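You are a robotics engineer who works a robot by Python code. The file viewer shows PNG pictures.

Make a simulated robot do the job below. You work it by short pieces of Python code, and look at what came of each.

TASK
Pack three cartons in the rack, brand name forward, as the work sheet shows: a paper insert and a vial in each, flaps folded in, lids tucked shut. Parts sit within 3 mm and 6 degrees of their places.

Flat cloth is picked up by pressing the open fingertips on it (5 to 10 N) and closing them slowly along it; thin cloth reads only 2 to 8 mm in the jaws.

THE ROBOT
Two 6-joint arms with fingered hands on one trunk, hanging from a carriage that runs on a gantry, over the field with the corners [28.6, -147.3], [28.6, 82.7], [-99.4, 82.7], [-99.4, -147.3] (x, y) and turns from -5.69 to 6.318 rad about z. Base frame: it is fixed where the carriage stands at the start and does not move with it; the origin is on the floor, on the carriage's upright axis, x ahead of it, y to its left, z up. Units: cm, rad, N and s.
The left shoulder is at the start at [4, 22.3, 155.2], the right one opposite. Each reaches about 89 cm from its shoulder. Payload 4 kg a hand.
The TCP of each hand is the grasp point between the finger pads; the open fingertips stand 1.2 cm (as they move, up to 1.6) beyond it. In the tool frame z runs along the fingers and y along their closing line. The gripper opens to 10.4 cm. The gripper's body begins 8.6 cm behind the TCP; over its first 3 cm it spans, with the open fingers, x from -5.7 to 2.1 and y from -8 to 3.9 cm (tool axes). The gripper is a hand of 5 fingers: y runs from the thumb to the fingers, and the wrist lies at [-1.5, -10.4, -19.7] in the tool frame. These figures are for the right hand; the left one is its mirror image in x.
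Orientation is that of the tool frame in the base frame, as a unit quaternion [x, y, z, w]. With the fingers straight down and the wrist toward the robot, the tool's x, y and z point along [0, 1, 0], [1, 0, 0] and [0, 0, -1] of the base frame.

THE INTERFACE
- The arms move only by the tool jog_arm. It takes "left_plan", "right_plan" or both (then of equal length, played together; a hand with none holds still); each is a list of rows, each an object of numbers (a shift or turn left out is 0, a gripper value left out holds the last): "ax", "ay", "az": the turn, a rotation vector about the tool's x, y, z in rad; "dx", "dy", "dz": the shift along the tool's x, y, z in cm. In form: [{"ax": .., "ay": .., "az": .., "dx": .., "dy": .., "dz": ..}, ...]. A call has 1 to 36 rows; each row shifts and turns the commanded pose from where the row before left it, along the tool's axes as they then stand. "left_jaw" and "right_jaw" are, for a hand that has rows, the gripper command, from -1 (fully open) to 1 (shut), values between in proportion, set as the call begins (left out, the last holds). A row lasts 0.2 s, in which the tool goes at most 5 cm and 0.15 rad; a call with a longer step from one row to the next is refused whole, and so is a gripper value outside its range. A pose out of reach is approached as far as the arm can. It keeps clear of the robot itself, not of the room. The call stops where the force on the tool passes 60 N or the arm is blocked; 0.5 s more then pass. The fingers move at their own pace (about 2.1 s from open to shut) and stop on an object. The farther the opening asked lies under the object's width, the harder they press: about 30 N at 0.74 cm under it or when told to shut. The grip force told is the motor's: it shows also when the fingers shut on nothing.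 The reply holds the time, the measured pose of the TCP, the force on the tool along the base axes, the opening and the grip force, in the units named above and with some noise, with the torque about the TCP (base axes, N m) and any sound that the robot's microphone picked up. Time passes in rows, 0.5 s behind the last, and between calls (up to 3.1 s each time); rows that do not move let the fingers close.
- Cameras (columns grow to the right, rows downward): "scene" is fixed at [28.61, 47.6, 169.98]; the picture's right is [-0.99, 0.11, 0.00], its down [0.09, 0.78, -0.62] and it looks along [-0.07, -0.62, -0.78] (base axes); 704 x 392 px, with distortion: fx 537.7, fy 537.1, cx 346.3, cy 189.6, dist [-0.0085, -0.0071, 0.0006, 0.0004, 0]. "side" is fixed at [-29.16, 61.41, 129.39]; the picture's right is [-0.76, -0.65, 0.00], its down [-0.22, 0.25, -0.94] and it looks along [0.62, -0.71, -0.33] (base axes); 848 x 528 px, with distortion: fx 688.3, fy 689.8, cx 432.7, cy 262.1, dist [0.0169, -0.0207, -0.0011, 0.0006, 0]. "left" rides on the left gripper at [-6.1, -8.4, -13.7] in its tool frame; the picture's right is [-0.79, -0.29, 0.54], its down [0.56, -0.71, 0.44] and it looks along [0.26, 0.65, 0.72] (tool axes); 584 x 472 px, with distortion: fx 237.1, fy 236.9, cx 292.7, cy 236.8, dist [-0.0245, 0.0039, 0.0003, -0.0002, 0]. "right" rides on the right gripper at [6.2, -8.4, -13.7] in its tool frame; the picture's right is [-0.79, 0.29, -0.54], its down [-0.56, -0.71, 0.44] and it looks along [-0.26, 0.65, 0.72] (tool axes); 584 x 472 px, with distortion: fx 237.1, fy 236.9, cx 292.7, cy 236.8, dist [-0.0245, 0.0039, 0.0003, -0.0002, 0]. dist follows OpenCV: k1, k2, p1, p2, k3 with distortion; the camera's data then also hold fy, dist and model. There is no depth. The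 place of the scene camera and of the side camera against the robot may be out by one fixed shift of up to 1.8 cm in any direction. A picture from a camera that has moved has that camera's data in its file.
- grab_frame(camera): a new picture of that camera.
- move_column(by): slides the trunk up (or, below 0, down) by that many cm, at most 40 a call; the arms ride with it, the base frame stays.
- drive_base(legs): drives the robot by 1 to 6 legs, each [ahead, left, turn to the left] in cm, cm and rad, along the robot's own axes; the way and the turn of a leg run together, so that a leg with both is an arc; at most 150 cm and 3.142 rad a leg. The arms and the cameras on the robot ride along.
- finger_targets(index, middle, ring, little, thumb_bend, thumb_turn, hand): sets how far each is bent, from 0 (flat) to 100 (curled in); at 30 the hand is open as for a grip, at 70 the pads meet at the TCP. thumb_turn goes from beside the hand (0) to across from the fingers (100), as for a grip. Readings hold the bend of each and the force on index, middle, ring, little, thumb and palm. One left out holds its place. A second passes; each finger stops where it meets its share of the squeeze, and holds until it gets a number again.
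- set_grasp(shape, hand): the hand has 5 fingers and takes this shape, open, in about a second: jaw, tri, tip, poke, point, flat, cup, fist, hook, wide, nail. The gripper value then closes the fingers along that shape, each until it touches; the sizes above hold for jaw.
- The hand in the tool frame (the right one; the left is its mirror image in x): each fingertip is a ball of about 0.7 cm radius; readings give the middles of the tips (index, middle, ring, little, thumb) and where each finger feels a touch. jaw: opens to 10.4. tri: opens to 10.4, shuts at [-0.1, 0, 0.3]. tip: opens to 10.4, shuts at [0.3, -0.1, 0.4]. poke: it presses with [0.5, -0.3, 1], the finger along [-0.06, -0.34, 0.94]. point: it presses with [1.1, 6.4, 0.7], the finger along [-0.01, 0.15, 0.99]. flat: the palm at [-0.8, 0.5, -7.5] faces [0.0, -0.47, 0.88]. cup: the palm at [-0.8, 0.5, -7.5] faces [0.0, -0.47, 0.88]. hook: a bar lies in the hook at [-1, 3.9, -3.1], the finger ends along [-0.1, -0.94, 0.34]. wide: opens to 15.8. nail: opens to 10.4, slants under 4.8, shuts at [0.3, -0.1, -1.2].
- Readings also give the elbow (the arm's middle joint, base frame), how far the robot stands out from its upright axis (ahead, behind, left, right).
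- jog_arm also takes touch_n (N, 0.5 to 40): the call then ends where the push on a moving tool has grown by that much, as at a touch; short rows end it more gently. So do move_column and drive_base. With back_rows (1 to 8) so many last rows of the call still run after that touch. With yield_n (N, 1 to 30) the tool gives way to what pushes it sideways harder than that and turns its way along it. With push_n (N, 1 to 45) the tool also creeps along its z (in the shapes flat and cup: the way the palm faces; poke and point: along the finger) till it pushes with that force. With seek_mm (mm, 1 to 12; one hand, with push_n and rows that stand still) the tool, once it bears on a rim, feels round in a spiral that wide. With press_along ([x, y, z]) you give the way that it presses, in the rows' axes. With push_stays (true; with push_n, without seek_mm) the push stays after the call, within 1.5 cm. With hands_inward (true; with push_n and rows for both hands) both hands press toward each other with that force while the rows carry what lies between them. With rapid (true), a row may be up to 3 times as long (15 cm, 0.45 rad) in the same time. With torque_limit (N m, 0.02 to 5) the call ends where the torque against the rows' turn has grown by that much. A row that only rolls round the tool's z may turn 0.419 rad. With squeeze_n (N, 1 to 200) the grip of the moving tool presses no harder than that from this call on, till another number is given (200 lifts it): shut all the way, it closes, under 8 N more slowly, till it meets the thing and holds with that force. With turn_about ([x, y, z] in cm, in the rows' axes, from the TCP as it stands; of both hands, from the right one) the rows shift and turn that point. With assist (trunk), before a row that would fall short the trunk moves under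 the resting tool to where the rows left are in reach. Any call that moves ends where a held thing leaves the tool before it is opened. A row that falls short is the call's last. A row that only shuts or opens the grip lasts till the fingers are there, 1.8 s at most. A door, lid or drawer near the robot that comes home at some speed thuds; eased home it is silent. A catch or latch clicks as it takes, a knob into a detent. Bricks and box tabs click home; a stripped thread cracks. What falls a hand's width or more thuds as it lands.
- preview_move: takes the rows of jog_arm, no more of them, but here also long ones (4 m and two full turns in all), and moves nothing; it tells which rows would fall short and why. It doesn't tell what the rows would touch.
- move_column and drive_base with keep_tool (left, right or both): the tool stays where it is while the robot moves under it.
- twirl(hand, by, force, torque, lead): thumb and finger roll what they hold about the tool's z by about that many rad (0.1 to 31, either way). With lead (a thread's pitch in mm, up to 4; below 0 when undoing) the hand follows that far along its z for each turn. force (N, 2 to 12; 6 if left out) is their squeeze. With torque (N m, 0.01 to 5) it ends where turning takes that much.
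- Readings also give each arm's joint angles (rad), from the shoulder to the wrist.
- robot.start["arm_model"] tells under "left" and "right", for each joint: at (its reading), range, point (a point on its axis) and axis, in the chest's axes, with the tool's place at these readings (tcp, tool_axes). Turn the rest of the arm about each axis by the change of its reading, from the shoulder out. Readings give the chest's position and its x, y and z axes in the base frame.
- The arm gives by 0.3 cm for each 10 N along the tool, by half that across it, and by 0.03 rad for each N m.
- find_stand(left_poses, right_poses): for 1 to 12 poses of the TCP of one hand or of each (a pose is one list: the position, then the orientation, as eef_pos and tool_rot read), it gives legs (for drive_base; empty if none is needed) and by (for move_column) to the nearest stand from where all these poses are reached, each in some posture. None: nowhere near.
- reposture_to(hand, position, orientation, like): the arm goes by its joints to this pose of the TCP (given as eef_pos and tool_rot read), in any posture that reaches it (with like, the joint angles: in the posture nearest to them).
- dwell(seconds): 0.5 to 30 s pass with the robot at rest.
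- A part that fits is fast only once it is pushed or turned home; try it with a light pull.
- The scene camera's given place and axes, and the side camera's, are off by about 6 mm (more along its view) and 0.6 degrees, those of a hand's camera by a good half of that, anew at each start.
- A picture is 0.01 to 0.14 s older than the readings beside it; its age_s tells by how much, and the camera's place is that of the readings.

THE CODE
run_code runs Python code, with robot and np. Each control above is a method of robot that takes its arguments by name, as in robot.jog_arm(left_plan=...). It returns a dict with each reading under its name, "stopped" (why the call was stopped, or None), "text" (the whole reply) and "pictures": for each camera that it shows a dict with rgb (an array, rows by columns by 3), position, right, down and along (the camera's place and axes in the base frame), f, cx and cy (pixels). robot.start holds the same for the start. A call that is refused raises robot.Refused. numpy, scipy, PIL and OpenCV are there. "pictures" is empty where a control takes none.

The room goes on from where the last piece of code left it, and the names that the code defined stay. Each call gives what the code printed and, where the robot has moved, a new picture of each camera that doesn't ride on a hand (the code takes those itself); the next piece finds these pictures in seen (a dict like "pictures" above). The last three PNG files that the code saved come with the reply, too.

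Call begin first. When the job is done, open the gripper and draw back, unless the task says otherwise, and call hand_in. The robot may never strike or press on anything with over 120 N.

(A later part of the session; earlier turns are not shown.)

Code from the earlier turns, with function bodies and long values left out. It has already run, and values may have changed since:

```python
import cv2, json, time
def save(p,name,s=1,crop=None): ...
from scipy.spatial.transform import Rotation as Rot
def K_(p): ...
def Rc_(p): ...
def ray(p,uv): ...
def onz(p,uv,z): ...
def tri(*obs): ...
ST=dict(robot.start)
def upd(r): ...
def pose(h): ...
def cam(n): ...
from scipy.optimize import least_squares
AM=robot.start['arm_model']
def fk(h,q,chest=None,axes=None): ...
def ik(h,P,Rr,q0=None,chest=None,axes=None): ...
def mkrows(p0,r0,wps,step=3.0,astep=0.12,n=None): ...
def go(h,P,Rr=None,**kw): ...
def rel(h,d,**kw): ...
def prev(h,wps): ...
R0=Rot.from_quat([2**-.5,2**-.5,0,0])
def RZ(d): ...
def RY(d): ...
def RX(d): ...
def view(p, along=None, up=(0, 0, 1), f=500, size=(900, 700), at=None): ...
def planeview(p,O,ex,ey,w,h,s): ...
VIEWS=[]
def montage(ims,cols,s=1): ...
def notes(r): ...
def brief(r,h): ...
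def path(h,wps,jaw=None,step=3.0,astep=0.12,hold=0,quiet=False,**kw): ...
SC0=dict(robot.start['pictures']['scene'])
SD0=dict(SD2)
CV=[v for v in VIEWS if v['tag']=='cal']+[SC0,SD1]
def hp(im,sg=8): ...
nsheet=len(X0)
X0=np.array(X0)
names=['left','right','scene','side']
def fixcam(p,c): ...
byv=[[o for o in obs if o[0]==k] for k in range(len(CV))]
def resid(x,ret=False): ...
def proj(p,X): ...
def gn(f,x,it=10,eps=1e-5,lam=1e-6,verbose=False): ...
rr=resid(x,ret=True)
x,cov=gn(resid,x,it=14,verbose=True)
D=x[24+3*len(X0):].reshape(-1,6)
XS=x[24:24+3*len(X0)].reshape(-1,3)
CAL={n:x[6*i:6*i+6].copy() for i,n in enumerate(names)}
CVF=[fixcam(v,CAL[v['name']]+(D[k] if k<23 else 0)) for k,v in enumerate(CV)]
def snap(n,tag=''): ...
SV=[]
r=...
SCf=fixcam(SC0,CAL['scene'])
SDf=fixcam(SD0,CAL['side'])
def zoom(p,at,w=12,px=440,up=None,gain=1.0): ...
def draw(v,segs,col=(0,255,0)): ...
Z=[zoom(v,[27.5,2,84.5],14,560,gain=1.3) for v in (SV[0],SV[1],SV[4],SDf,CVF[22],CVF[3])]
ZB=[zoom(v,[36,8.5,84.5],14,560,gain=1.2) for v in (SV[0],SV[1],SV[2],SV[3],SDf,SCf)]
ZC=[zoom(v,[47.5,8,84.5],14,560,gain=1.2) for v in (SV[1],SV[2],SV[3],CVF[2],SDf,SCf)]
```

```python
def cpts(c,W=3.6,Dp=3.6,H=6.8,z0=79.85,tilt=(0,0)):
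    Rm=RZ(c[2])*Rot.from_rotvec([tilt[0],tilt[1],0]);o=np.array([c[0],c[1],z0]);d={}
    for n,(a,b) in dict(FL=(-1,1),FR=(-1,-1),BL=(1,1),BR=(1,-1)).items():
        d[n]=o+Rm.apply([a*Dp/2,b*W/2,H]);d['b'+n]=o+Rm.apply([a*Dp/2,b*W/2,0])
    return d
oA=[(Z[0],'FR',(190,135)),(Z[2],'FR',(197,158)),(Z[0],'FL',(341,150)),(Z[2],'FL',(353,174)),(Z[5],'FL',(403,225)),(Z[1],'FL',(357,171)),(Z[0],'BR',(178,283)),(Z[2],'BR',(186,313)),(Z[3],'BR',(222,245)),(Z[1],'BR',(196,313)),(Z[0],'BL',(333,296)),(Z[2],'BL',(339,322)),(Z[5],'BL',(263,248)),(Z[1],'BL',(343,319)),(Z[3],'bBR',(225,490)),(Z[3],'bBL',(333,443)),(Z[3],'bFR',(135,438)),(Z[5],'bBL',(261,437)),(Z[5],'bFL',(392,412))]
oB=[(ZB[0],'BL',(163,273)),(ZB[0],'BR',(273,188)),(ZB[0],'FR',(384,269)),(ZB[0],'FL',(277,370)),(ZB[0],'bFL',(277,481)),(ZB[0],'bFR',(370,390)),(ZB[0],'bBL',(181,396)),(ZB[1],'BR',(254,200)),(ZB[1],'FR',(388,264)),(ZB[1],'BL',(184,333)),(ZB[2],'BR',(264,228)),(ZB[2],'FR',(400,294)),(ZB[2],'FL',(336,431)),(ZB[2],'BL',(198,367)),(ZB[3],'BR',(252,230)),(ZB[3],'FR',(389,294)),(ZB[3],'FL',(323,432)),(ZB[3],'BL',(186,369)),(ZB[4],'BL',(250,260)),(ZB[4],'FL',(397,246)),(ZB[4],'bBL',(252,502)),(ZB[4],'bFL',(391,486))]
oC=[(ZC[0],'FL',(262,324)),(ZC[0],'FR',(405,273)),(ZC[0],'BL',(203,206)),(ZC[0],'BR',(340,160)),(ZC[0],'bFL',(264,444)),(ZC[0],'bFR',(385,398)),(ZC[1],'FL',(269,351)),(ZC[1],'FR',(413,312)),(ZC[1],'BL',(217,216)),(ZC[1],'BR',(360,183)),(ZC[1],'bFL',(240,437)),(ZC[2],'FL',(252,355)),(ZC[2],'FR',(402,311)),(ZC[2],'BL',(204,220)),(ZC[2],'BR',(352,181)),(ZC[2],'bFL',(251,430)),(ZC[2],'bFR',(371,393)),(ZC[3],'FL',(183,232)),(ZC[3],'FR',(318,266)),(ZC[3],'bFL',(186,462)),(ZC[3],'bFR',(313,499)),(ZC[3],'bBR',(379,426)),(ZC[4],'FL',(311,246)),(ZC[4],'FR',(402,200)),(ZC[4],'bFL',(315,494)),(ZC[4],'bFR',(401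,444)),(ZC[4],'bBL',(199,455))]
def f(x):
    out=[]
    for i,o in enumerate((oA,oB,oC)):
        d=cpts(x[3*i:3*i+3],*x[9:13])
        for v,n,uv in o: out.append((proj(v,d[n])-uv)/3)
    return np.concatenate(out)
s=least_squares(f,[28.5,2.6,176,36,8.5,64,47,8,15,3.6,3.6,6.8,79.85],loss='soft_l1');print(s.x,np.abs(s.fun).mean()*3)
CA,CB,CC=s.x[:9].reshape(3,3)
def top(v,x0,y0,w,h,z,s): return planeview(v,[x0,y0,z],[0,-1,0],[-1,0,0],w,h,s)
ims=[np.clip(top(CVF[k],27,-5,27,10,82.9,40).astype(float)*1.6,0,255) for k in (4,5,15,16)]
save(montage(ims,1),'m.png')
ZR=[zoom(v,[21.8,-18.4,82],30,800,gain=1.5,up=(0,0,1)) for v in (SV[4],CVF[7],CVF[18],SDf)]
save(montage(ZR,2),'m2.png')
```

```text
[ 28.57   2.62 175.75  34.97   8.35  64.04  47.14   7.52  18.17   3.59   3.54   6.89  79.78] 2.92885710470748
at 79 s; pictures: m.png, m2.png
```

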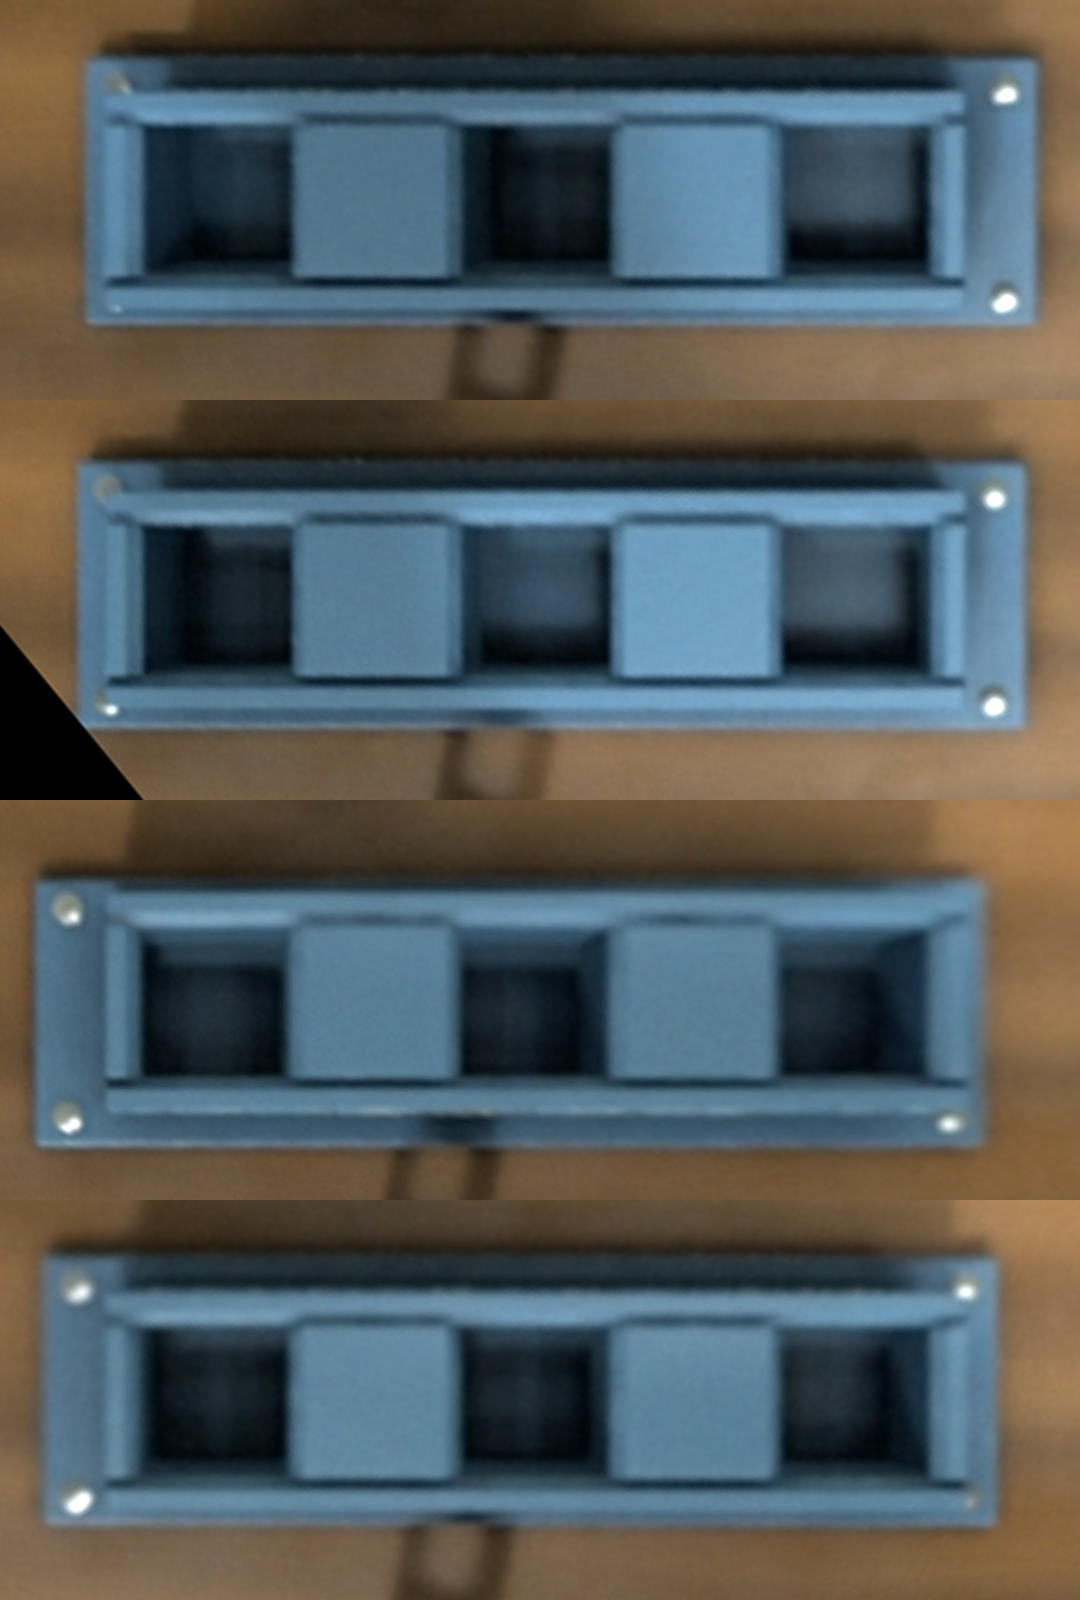

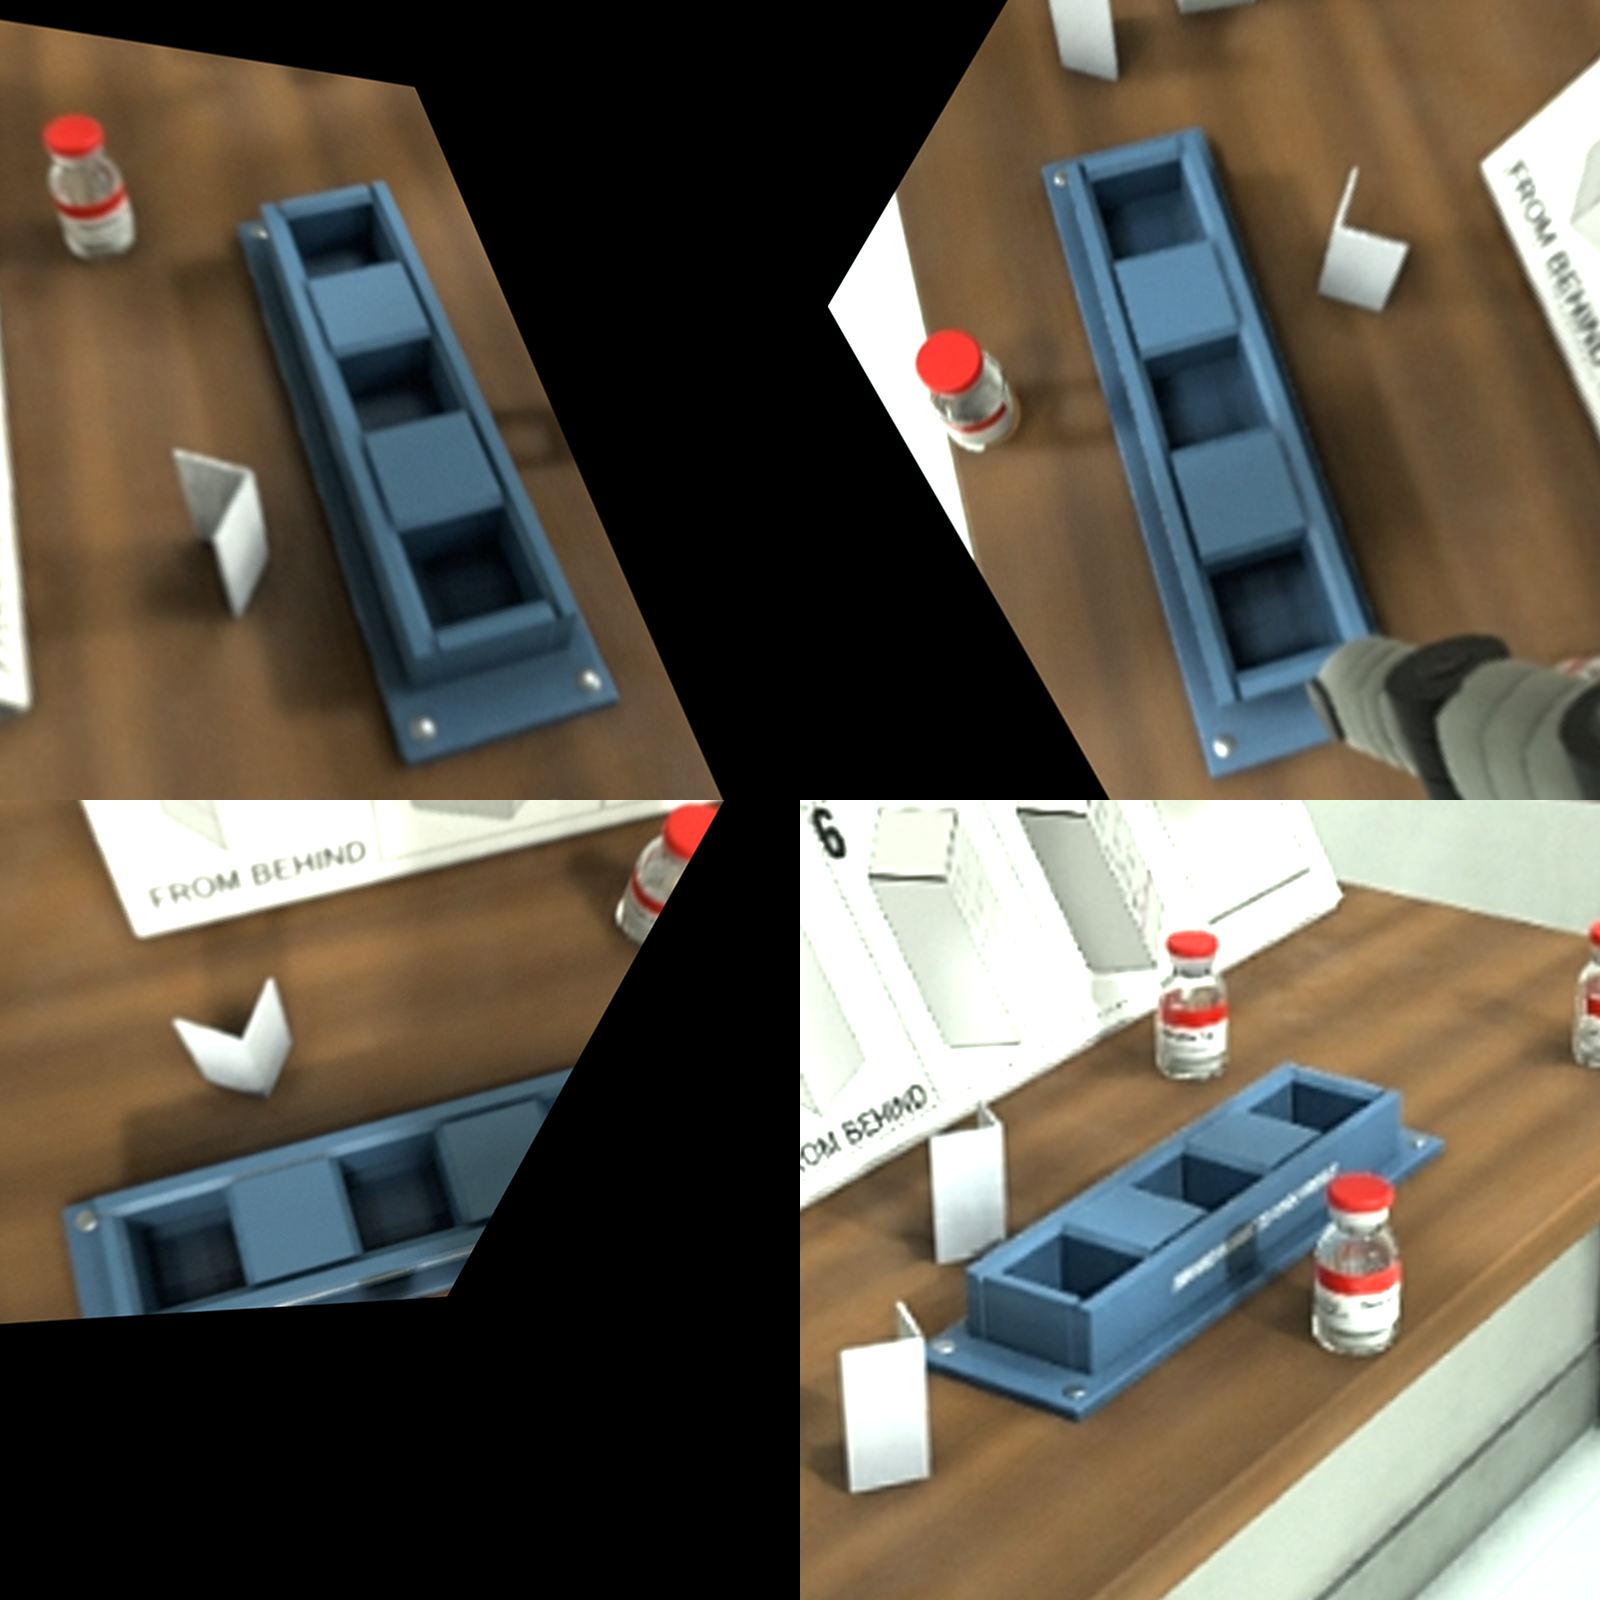

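```python
PK=[np.array([22.0,y]) for y in(-10.4,-18.4,-26.4)]
ZI1=[zoom(v,[21.8,0.2,82.5],8,400,gain=1.3) for v in (SV[0],SV[4],CVF[22],CVF[3],SDf,CVF[4])]
ZI2=[zoom(v,[29.5,-13.8,82.5],8,400,gain=1.3) for v in (CVF[12],CVF[18],CVF[2],CVF[7],SDf,SV[4])]
ZI3=[zoom(v,[50.4,-6.6,82.5],8,400,gain=1.3) for v in (SV[0],SV[1],SV[2],SV[3],SDf,SCf)]
save(montage(ZI1,3),'m.png');save(montage(ZI2,3),'m2.png');save(montage(ZI3,3),'m3.png')
```

```text
at 79 s; pictures: m.png, m2.png, m3.png
```

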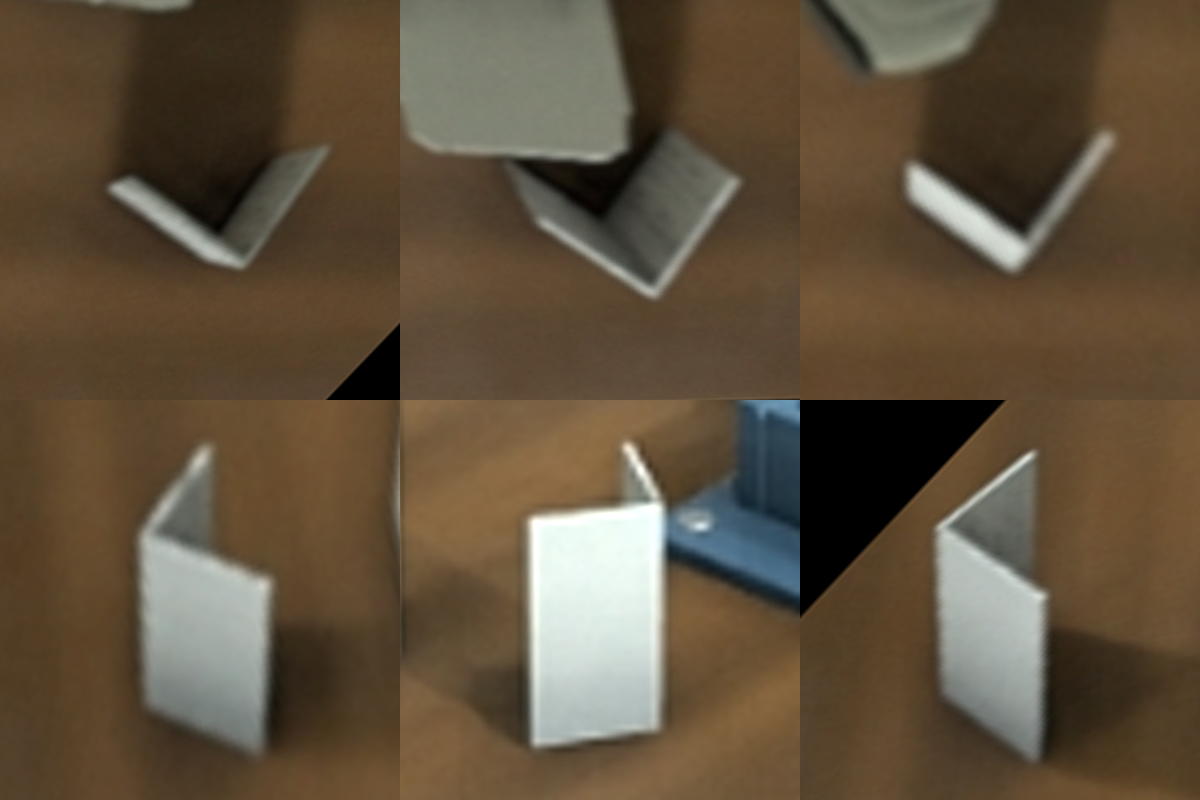

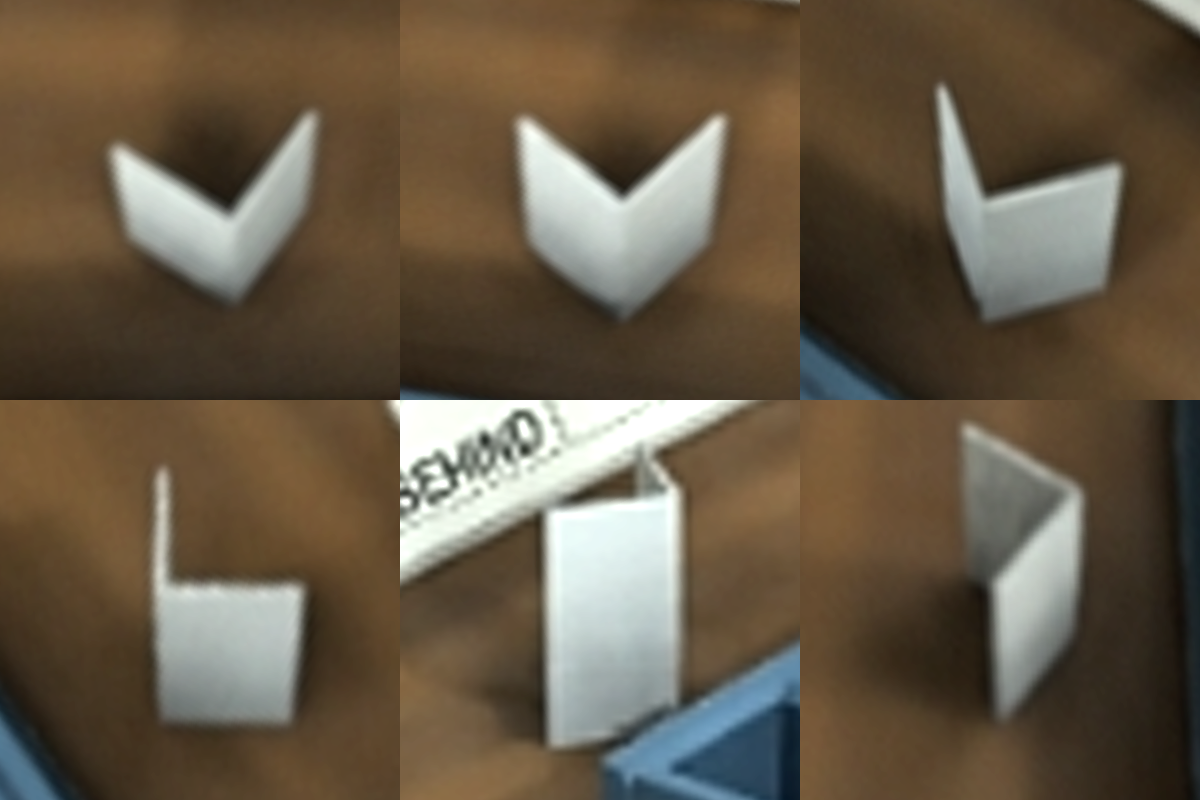

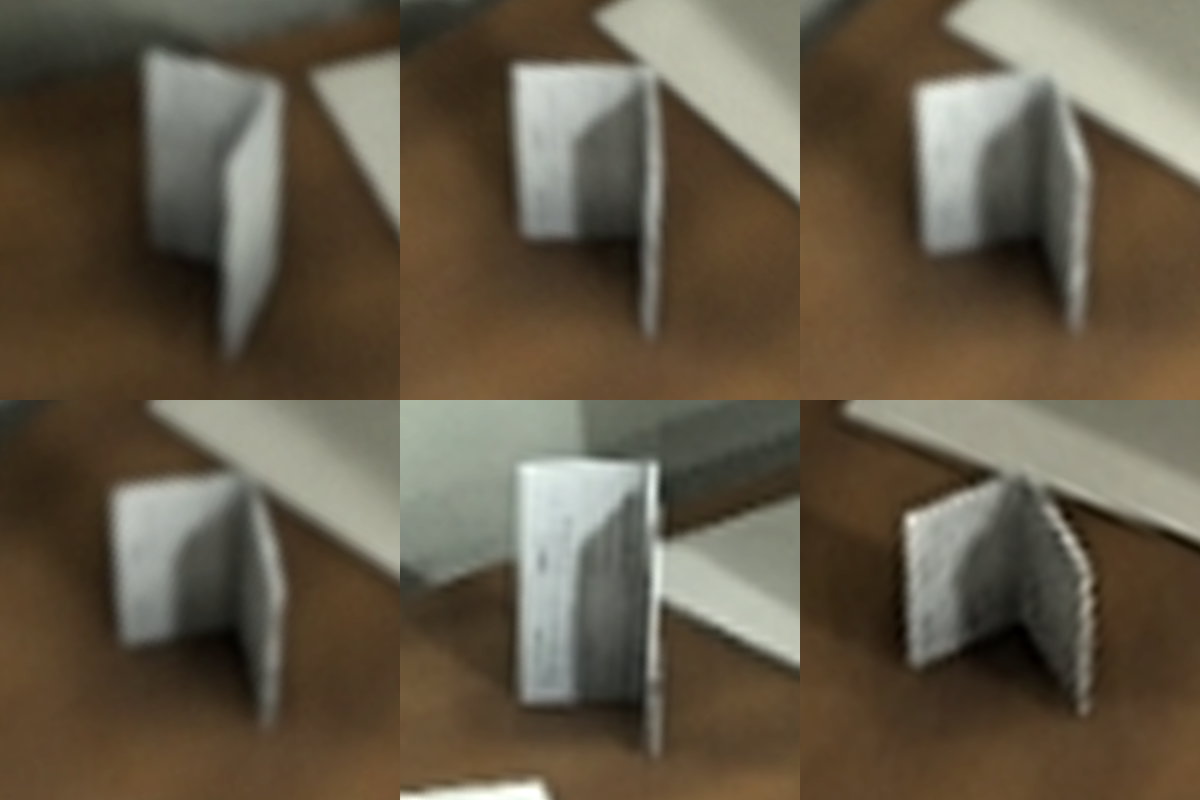

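```python
def ipts(c,L1=2.6,L2=2.6,H=5.4,z0=79.8):
    o=np.array([c[0],c[1],z0]);a=RZ(c[2]).apply([1,0,0]);b=RZ(c[2]).apply([0,1,0]);up=np.array([0,0,H])
    return {'cb':o,'ct':o+up,'1b':o+a*L1,'1t':o+a*L1+up,'2b':o+b*L2,'2t':o+b*L2+up}
def mk(Zs,ds): return [(v,n,uv) for v,d in zip(Zs,ds) for n,uv in d.items()]
o1=mk(ZI1,[{'2t':(130,178),'2b':(110,188),'ct':(242,264),'1t':(326,149),'1b':(280,155)},{'2t':(141,221),'2b':(110,163),'ct':(254,293),'1t':(337,181),'1b':(272,132)},{'2t':(112,165),'ct':(228,247),'1t':(308,134),'2b':(109,197),'cb':(215,272)},{'2t':(208,47),'ct':(146,135),'1t':(270,180),'1b':(264,355),'cb':(148,307)},{'2t':(131,118),'ct':(260,103),'1t':(228,44),'2b':(134,346),'cb':(258,329)},{'2t':(234,54),'ct':(142,127),'1t':(245,195),'1b':(238,360),'cb':(145,295)}])
o2=mk(ZI2,[{'2t':(115,147),'ct':(231,218),'1t':(314,112),'2b':(130,238),'cb':(235,302),'1b':(308,210)},{'2t':(122,119),'ct':(223,202),'1t':(322,117),'2b':(130,243),'cb':(224,318),'1b':(310,242)},{'2t':(141,86),'ct':(184,204),'1t':(319,165),'1b':(305,287),'cb':(186,321)},{'2t':(162,70),'ct':(161,187),'1t':(303,187),'1b':(292,322),'cb':(162,321)},{'2t':(149,112),'ct':(276,93),'1t':(243,47),'2b':(152,346)},{'1t':(167,28),'ct':(277,92),'2t':(194,182),'2b':(200,318)}])
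o3=mk(ZI3,[{'1t':(149,52),'ct':(276,86),'2t':(230,165),'2b':(230,360),'1b':(154,245)},{'1t':(114,67),'ct':(249,68),'2b':(248,337),'1b':(123,238)},{'1t':(118,90),'ct':(245,76),'2t':(284,175),'2b':(275,332),'1b':(127,252)},{'1t':(114,95),'ct':(242,77),'2t':(280,185),'2b':(268,325),'1b':(124,243)},{'1t':(121,65),'ct':(252,62),'1b':(124,302),'2b':(255,355)},{'1t':(108,118),'ct':(220,72),'2t':(288,175),'2b':(284,312),'1b':(112,265)}])
def f(x):
    out=[]
    for i,o in enumerate((o1,o2,o3)):
        d=ipts(x[3*i:3*i+3],*x[9:13])
        for v,n,uv in o: out.append((proj(v,d[n])-uv)/3)
    return np.concatenate(out)
s=least_squares(f,[20.5,0,-35,28.5,-13.8,-35,51.5,-7,55,2.6,2.6,5.4,79.8],loss='soft_l1');print(s.x,np.abs(s.fun).mean()*3)
I1,I2,I3=s.x[:9].reshape(3,3)
ZV=[zoom(v,[14.6,-16.5,83.5],9,400,gain=1.3,up=(0,0,1)) for v in (SDf,CVF[3],CVF[15],CVF[7],CVF[4],CVF[22])]
ZV2=[zoom(v,[32.4,-33,83.5],9,400,gain=1.3,up=(0,0,1)) for v in (SDf,CVF[3],CVF[12],CVF[18],CVF[4],CVF[9])]
ZV3=[zoom(v,[18.3,-44,83.5],9,400,gain=1.3,up=(0,0,1)) for v in (SDf,CVF[0],CVF[15],CVF[22],CVF[4],CVF[8])]
save(montage(ZV,3),'m.png');save(montage(ZV2,3),'m2.png');save(montage(ZV3,3),'m3.png')
```

```text
[ 20.64  -0.27 -35.27  28.13 -14.47 -34.8   50.48  -8.1   50.8    2.62   2.61   5.27  79.82] 3.1730647461190244
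at 79 s; pictures: m.png, m2.png, m3.png
```

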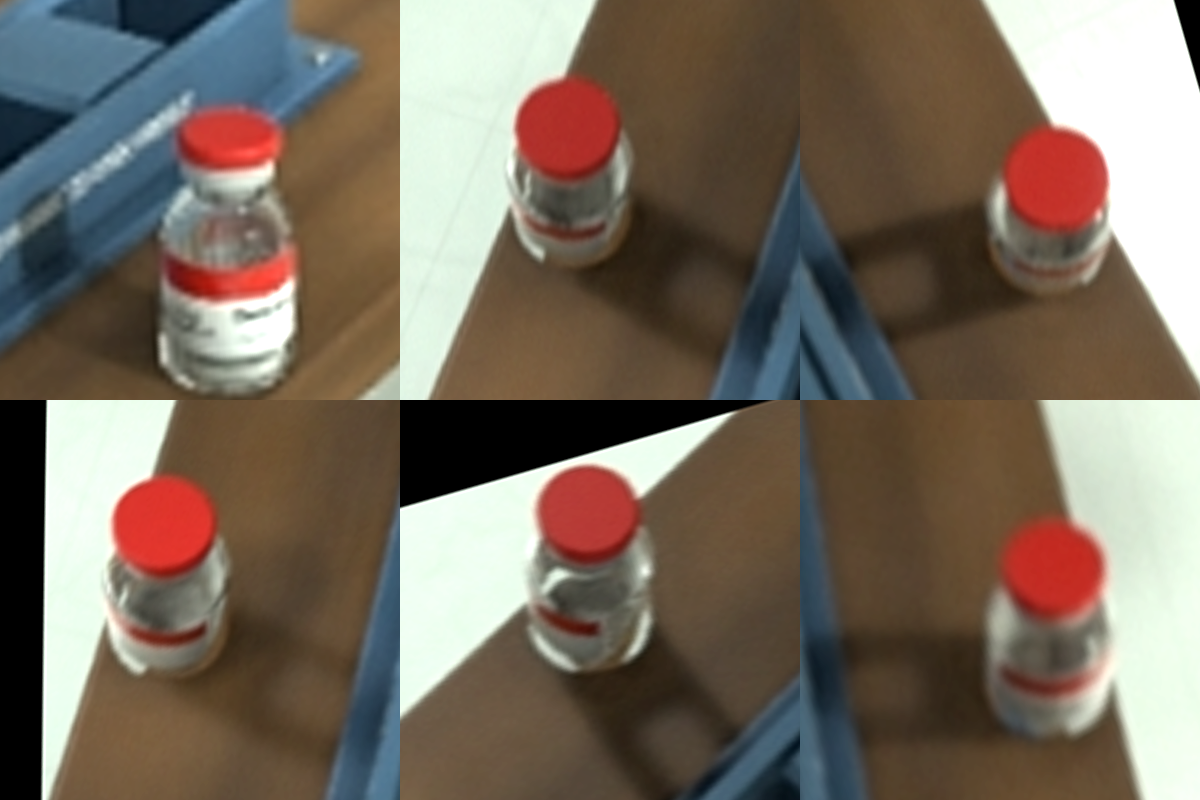

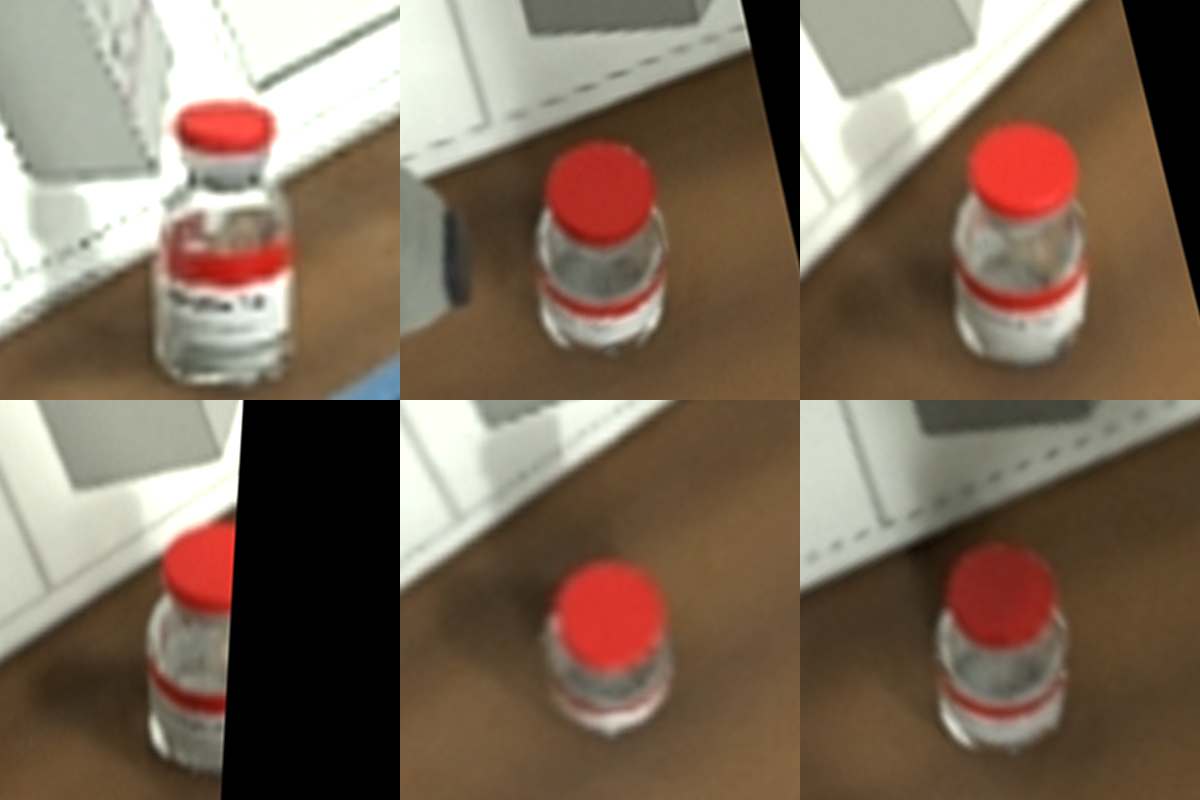

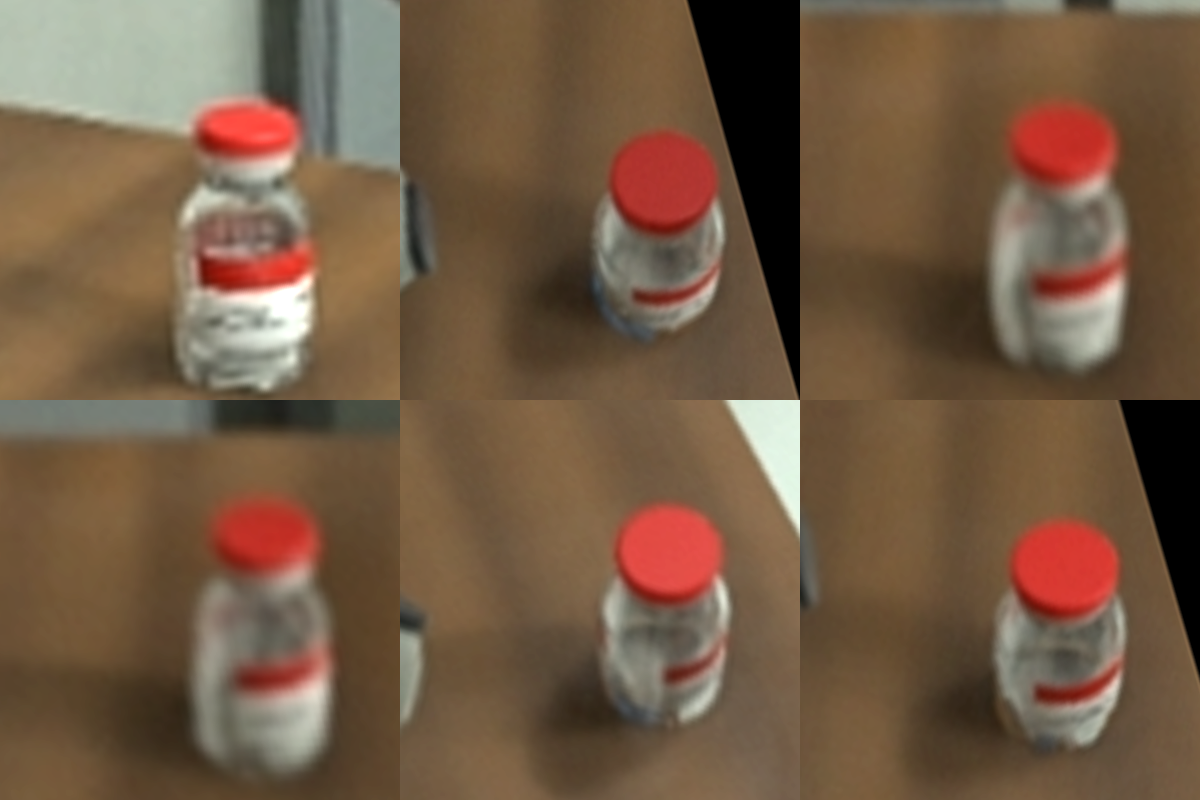

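```python
from scipy import ndimage as ndi
def capc(v,near=None):
    im=v['rgb'].astype(float);m=(im[...,0]>2.0*im[...,1])&(im[...,0]>110)
    lab,n=ndi.label(ndi.binary_opening(m,iterations=3));cs=ndi.center_of_mass(m,lab,range(1,n+1));sz=ndi.sum(m,lab,range(1,n+1))
    k=[i for i in range(n) if sz[i]>2000];k=min(k,key=lambda i:cs[i][0]);ys,xs=np.nonzero(lab==k+1)
    return (cs[k][1],cs[k][0]),xs.max()-xs.min()+1
VI=[]
for Zs in (ZV,[ZV2[i] for i in(0,1,2,4,5)],ZV3):
    cs=[capc(v) for v in Zs];X,e=tri(*[(v,c[0]) for v,c in zip(Zs,cs)]);print(X,e,[round(c[1]/v['f']*np.linalg.norm(X-v['position']),2) for v,c in zip(Zs,cs)]);VI.append(X)
def chest(bx,by,hd,z): return np.array([bx,by,z]),RZ(hd).as_matrix().T
def scan(h,P,yaws,b,pre=None):
    C,A=chest(*b);q0=AM[h]['at']
    out=[]
    for sgn in (1,-1):
        q=np.array([0.1,.3,0,1.8,.2,-1.2,0])
        for y in sorted([y for y in yaws if (y-b[2])*sgn>0 or (y==b[2] and sgn>0)],key=lambda y:abs(y-b[2])):
            q,e=ik(h,np.array(P,float),RZ(y)*(pre or Rot.identity())*R0,q,C,A);pts=fk(h,q,C,A)[2];out.append((y,q,e,pts[3]))
    for y,q,e,el in sorted(out,key=lambda t:t[0]): print(y,q,round(e,1),el)
scan('left',[28.5,2.6,84.5],range(-150,151,30),(-15,-25,0,140))
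scan('left',[22,-10,84.5],range(-150,151,30),(-20,-35,0,140))
```

```text
[ 13.62 -15.9   85.56] [0.1, 0.03, 0.01, 0.05, 0.04, 0.05] [np.float64(2.28), np.float64(2.2), np.float64(2.17), np.float64(2.24), np.float64(2.17), np.float64(2.18)]
[ 31.54 -32.63  85.56] [0.06, 0.04, 0.04, 0.03, 0.04] [np.float64(2.07), np.float64(2.35), np.float64(2.38), np.float64(2.37), np.float64(2.28)]
[ 16.94 -43.46  85.6 ] [0.05, 0.03, 0.03, 0.06, 0.05, 0.01] [np.float64(2.2), np.float64(2.29), np.float64(2.4), np.float64(2.43), np.float64(2.29), np.float64(2.36)]
-150 [ 0.54  0.06  0.    0.89  0.37 -2.01 -2.6 ] 1.3 [  9.37  -0.67 112.18]
-120 [ 0.38  0.17  0.    1.22  0.73 -1.93 -2.04] 0.0 [  4.37   3.27 109.65]
-90 [ 0.21  0.26  0.    1.45  0.91 -1.66 -1.54] 0.0 [ -1.16   6.28 108.13]
-60 [ 0.03  0.28  0.    1.65  0.84 -1.34 -1.06] 0.0 [ -6.92   6.92 107.08]
-30 [-0.1   0.19  0.    1.77  0.51 -1.1  -0.55] 0.0 [-11.24   3.78 106.07]
0 [-0.14  0.02  0.    1.77  0.01 -0.98  0.  ] 0.0 [-12.97  -2.11 105.52]
30 [-0.12 -0.13  0.    1.67 -0.49 -1.    0.62] 0.0 [-12.08  -7.19 105.77]
60 [-0.03 -0.21  0.    1.51 -0.81 -1.2   1.2 ] 0.0 [ -8.89  -9.86 106.28]
90 [ 0.12 -0.23  0.    1.32 -0.87 -1.51  1.69] 0.0 [ -3.95 -10.45 107.09]
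120 [ 0.29 -0.2   0.    1.13 -0.72 -1.8   2.16] 0.0 [  1.55  -9.41 108.53]
150 [ 0.44 -0.13  0.    0.97 -0.41 -1.99  2.65] 0.0 [  6.18  -7.24 110.38]
-150 [ 0.48  0.01  0.    0.99  0.34 -2.01 -2.55] 2.2 [  2.47 -12.32 110.81]
-120 [ 0.32  0.13  0.    1.32  0.71 -1.95 -1.99] 0.0 [ -2.54  -8.28 108.5 ]
-90 [ 0.15  0.21  0.    1.54  0.86 -1.67 -1.5 ] 0.0 [ -7.93  -5.4  107.22]
-60 [-0.02  0.22  0.    1.72  0.77 -1.36 -1.04] 0.0 [-13.53  -5.17 106.38]
-30 [-0.14  0.11  0.    1.82  0.43 -1.12 -0.55] 0.0 [-17.71  -8.88 105.71]
0 [-0.19 -0.07  0.    1.81 -0.06 -0.98 -0.02] 0.0 [-19.34 -15.06 105.7 ]
30 [-0.16 -0.21  0.    1.69 -0.56 -0.97  0.61] 0.0 [-18.47 -19.96 106.32]
60 [-0.07 -0.28  0.    1.54 -0.89 -1.18  1.21] 0.0 [-15.34 -22.31 106.83]
90 [ 0.08 -0.29  0.    1.35 -0.94 -1.5   1.7 ] 0.0 [-10.42 -22.63 107.39]
120 [ 0.25 -0.26  0.    1.17 -0.78 -1.81  2.17] 0.0 [ -4.98 -21.39 108.44]
150 [ 0.38 -0.19  0.    1.03 -0.46 -2.01  2.67] 0.2 [ -0.51 -19.12 109.8 ]
at 79 s; pictures: none, as the robot has not moved
```

```python
r=go('left',[12,22,112],RZ(-40)*R0)
def jaw(h,v,n=1,**kw):
    r=upd(robot.jog_arm(**{h+'_plan':[dict(dx=0.)]*n,h+'_jaw':float(v)},**kw));return r
def shape(h,s): return upd(robot.set_grasp(shape=s,hand=h))
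def tipsw(h):
    p,q=pose(h);return p+q.apply(np.array(ST[h+'_fingertips']))
def mark(v,pts,r=0.7,col=(0,255,0)):
    im=np.ascontiguousarray(v['rgb']).copy()
    for X in np.atleast_2d(pts):
        u=proj(v,X);rad=r*v['f']/np.linalg.norm(X-v['position'])
        cv2.circle(im,(int(u[0]*16),int(u[1]*16)),int(rad*16),col,1,cv2.LINE_AA,4)
    w=dict(v);w['rgb']=im;return w
ims=[];ims2=[]
for s,j in [('tri',0.3),('tri',1),('tip',0.3),('tip',1),('nail',0.5),('nail',1),('poke',None),('point',None)]:
    if ST['left_shape']!=s: shape('left',s)
    if j is not None: jaw('left',j,10)
    print(s,j,ST['left_finger_gap'],ST['left_bend'],ST['left_fingertips'],ST['left_finger forces'])
    p,q=pose('left')
    ims.append(mark(zoom(snap('side'),p+q.apply([0,0,-5]),20,440,gain=1.3),tipsw('left')))
    ims2.append(mark(zoom(snap('left'),p+q.apply([0,0,-1]),14,440,gain=1.3,up=(0,0,1)),tipsw('left')))
save(montage(ims,4),'m.png');save(montage(ims2,4),'m2.png')
```

```text
left t 81.4 pos [ 17.97  18.01 108.98] F [0.7, -0.1, 0.2] gap 10.41 gf 0.1 ff [0.1, 0.0, 0.1, 0.0, 0.0, 0.0]  
   > left hand out of reach, approached as far as the arm can: row 10 (row 10: the arm can't take that pose from this posture; short by 2.3 cm and 0.017 rad)
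tri 0.3 3.62 [56.0, 57.0, 95.0, 96.0, 57.0, 100.0] [[-0.8, 2.53, 0.27], [1.01, 2.48, 0.32], [2.58, -0.69, -5.53], [4.2, -0.94, -6.15], [-0.02, -2.56, 0.36]] [0.0, 0.0, 0.0, 0.0, 0.0, 0.0]
tri 1 0.02 [70.0, 72.0, 100.0, 100.0, 74.0, 100.0] [[-0.63, 0.5, 0.38], [1.0, 0.02, 0.25], [2.63, -0.51, -6.65], [4.25, -0.67, -7.07], [0.08, -0.07, 0.1]] [0.0, 0.0, 0.0, 0.0, 0.1, 0.0]
tip 0.3 3.61 [57.0, 93.0, 95.0, 96.0, 57.0, 100.0] [[-0.82, 2.49, 0.34], [1.01, -0.34, -4.74], [2.6, -0.72, -5.58], [4.2, -0.89, -6.13], [0.07, -2.67, 0.29]] [0.0, 0.0, 0.0, 0.0, 0.0, 0.1]
tip 1 0.01 [77.0, 96.0, 100.0, 100.0, 88.0, 100.0] [[-0.33, -1.34, -0.49], [1.07, 0.23, -5.32], [2.68, -0.36, -6.64], [4.25, -0.67, -7.09], [0.46, 1.33, -0.48]] [0.0, 0.0, 0.0, 0.1, 0.0, 0.0]
nail 0.5 2.55 [71.0, 93.0, 95.0, 96.0, 50.0, 100.0] [[-0.77, 1.98, -1.17], [1.0, -0.34, -4.68], [2.63, -0.77, -5.49], [4.22, -0.93, -6.09], [-0.11, -2.12, -1.32]] [0.1, 0.1, 0.0, 0.0, 0.0, 0.0]
nail 1 0.0 [78.0, 93.0, 95.0, 96.0, 61.0, 100.0] [[-0.6, -0.26, -1.45], [1.0, -0.34, -4.68], [2.63, -0.73, -5.53], [4.2, -0.94, -6.32], [0.27, 0.09, -1.69]] [0.0, 0.0, 0.0, 0.0, 0.0, 0.0]
poke None 0.0 [71.0, 90.0, 93.0, 93.0, 100.0, 89.0] [[-0.52, -0.1, 0.35], [1.01, -0.33, -4.16], [2.55, -0.72, -5.24], [4.18, -0.94, -5.67], [-1.44, 0.01, -3.63]] [0.1, 0.0, 0.0, 0.0, 0.1, 0.0]
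point None 0.0 [25.0, 97.0, 98.0, 96.0, 7.0, 84.0] [[-1.26, 6.81, -0.22], [1.05, -0.78, -5.12], [2.65, -1.03, -6.05], [4.12, -1.13, -6.09], [-2.09, 4.31, -2.34]] [0.0, 0.1, 0.0, 0.0, 0.1, 0.0]
at 110 s; pictures: scene, side, m.png, m2.png
```

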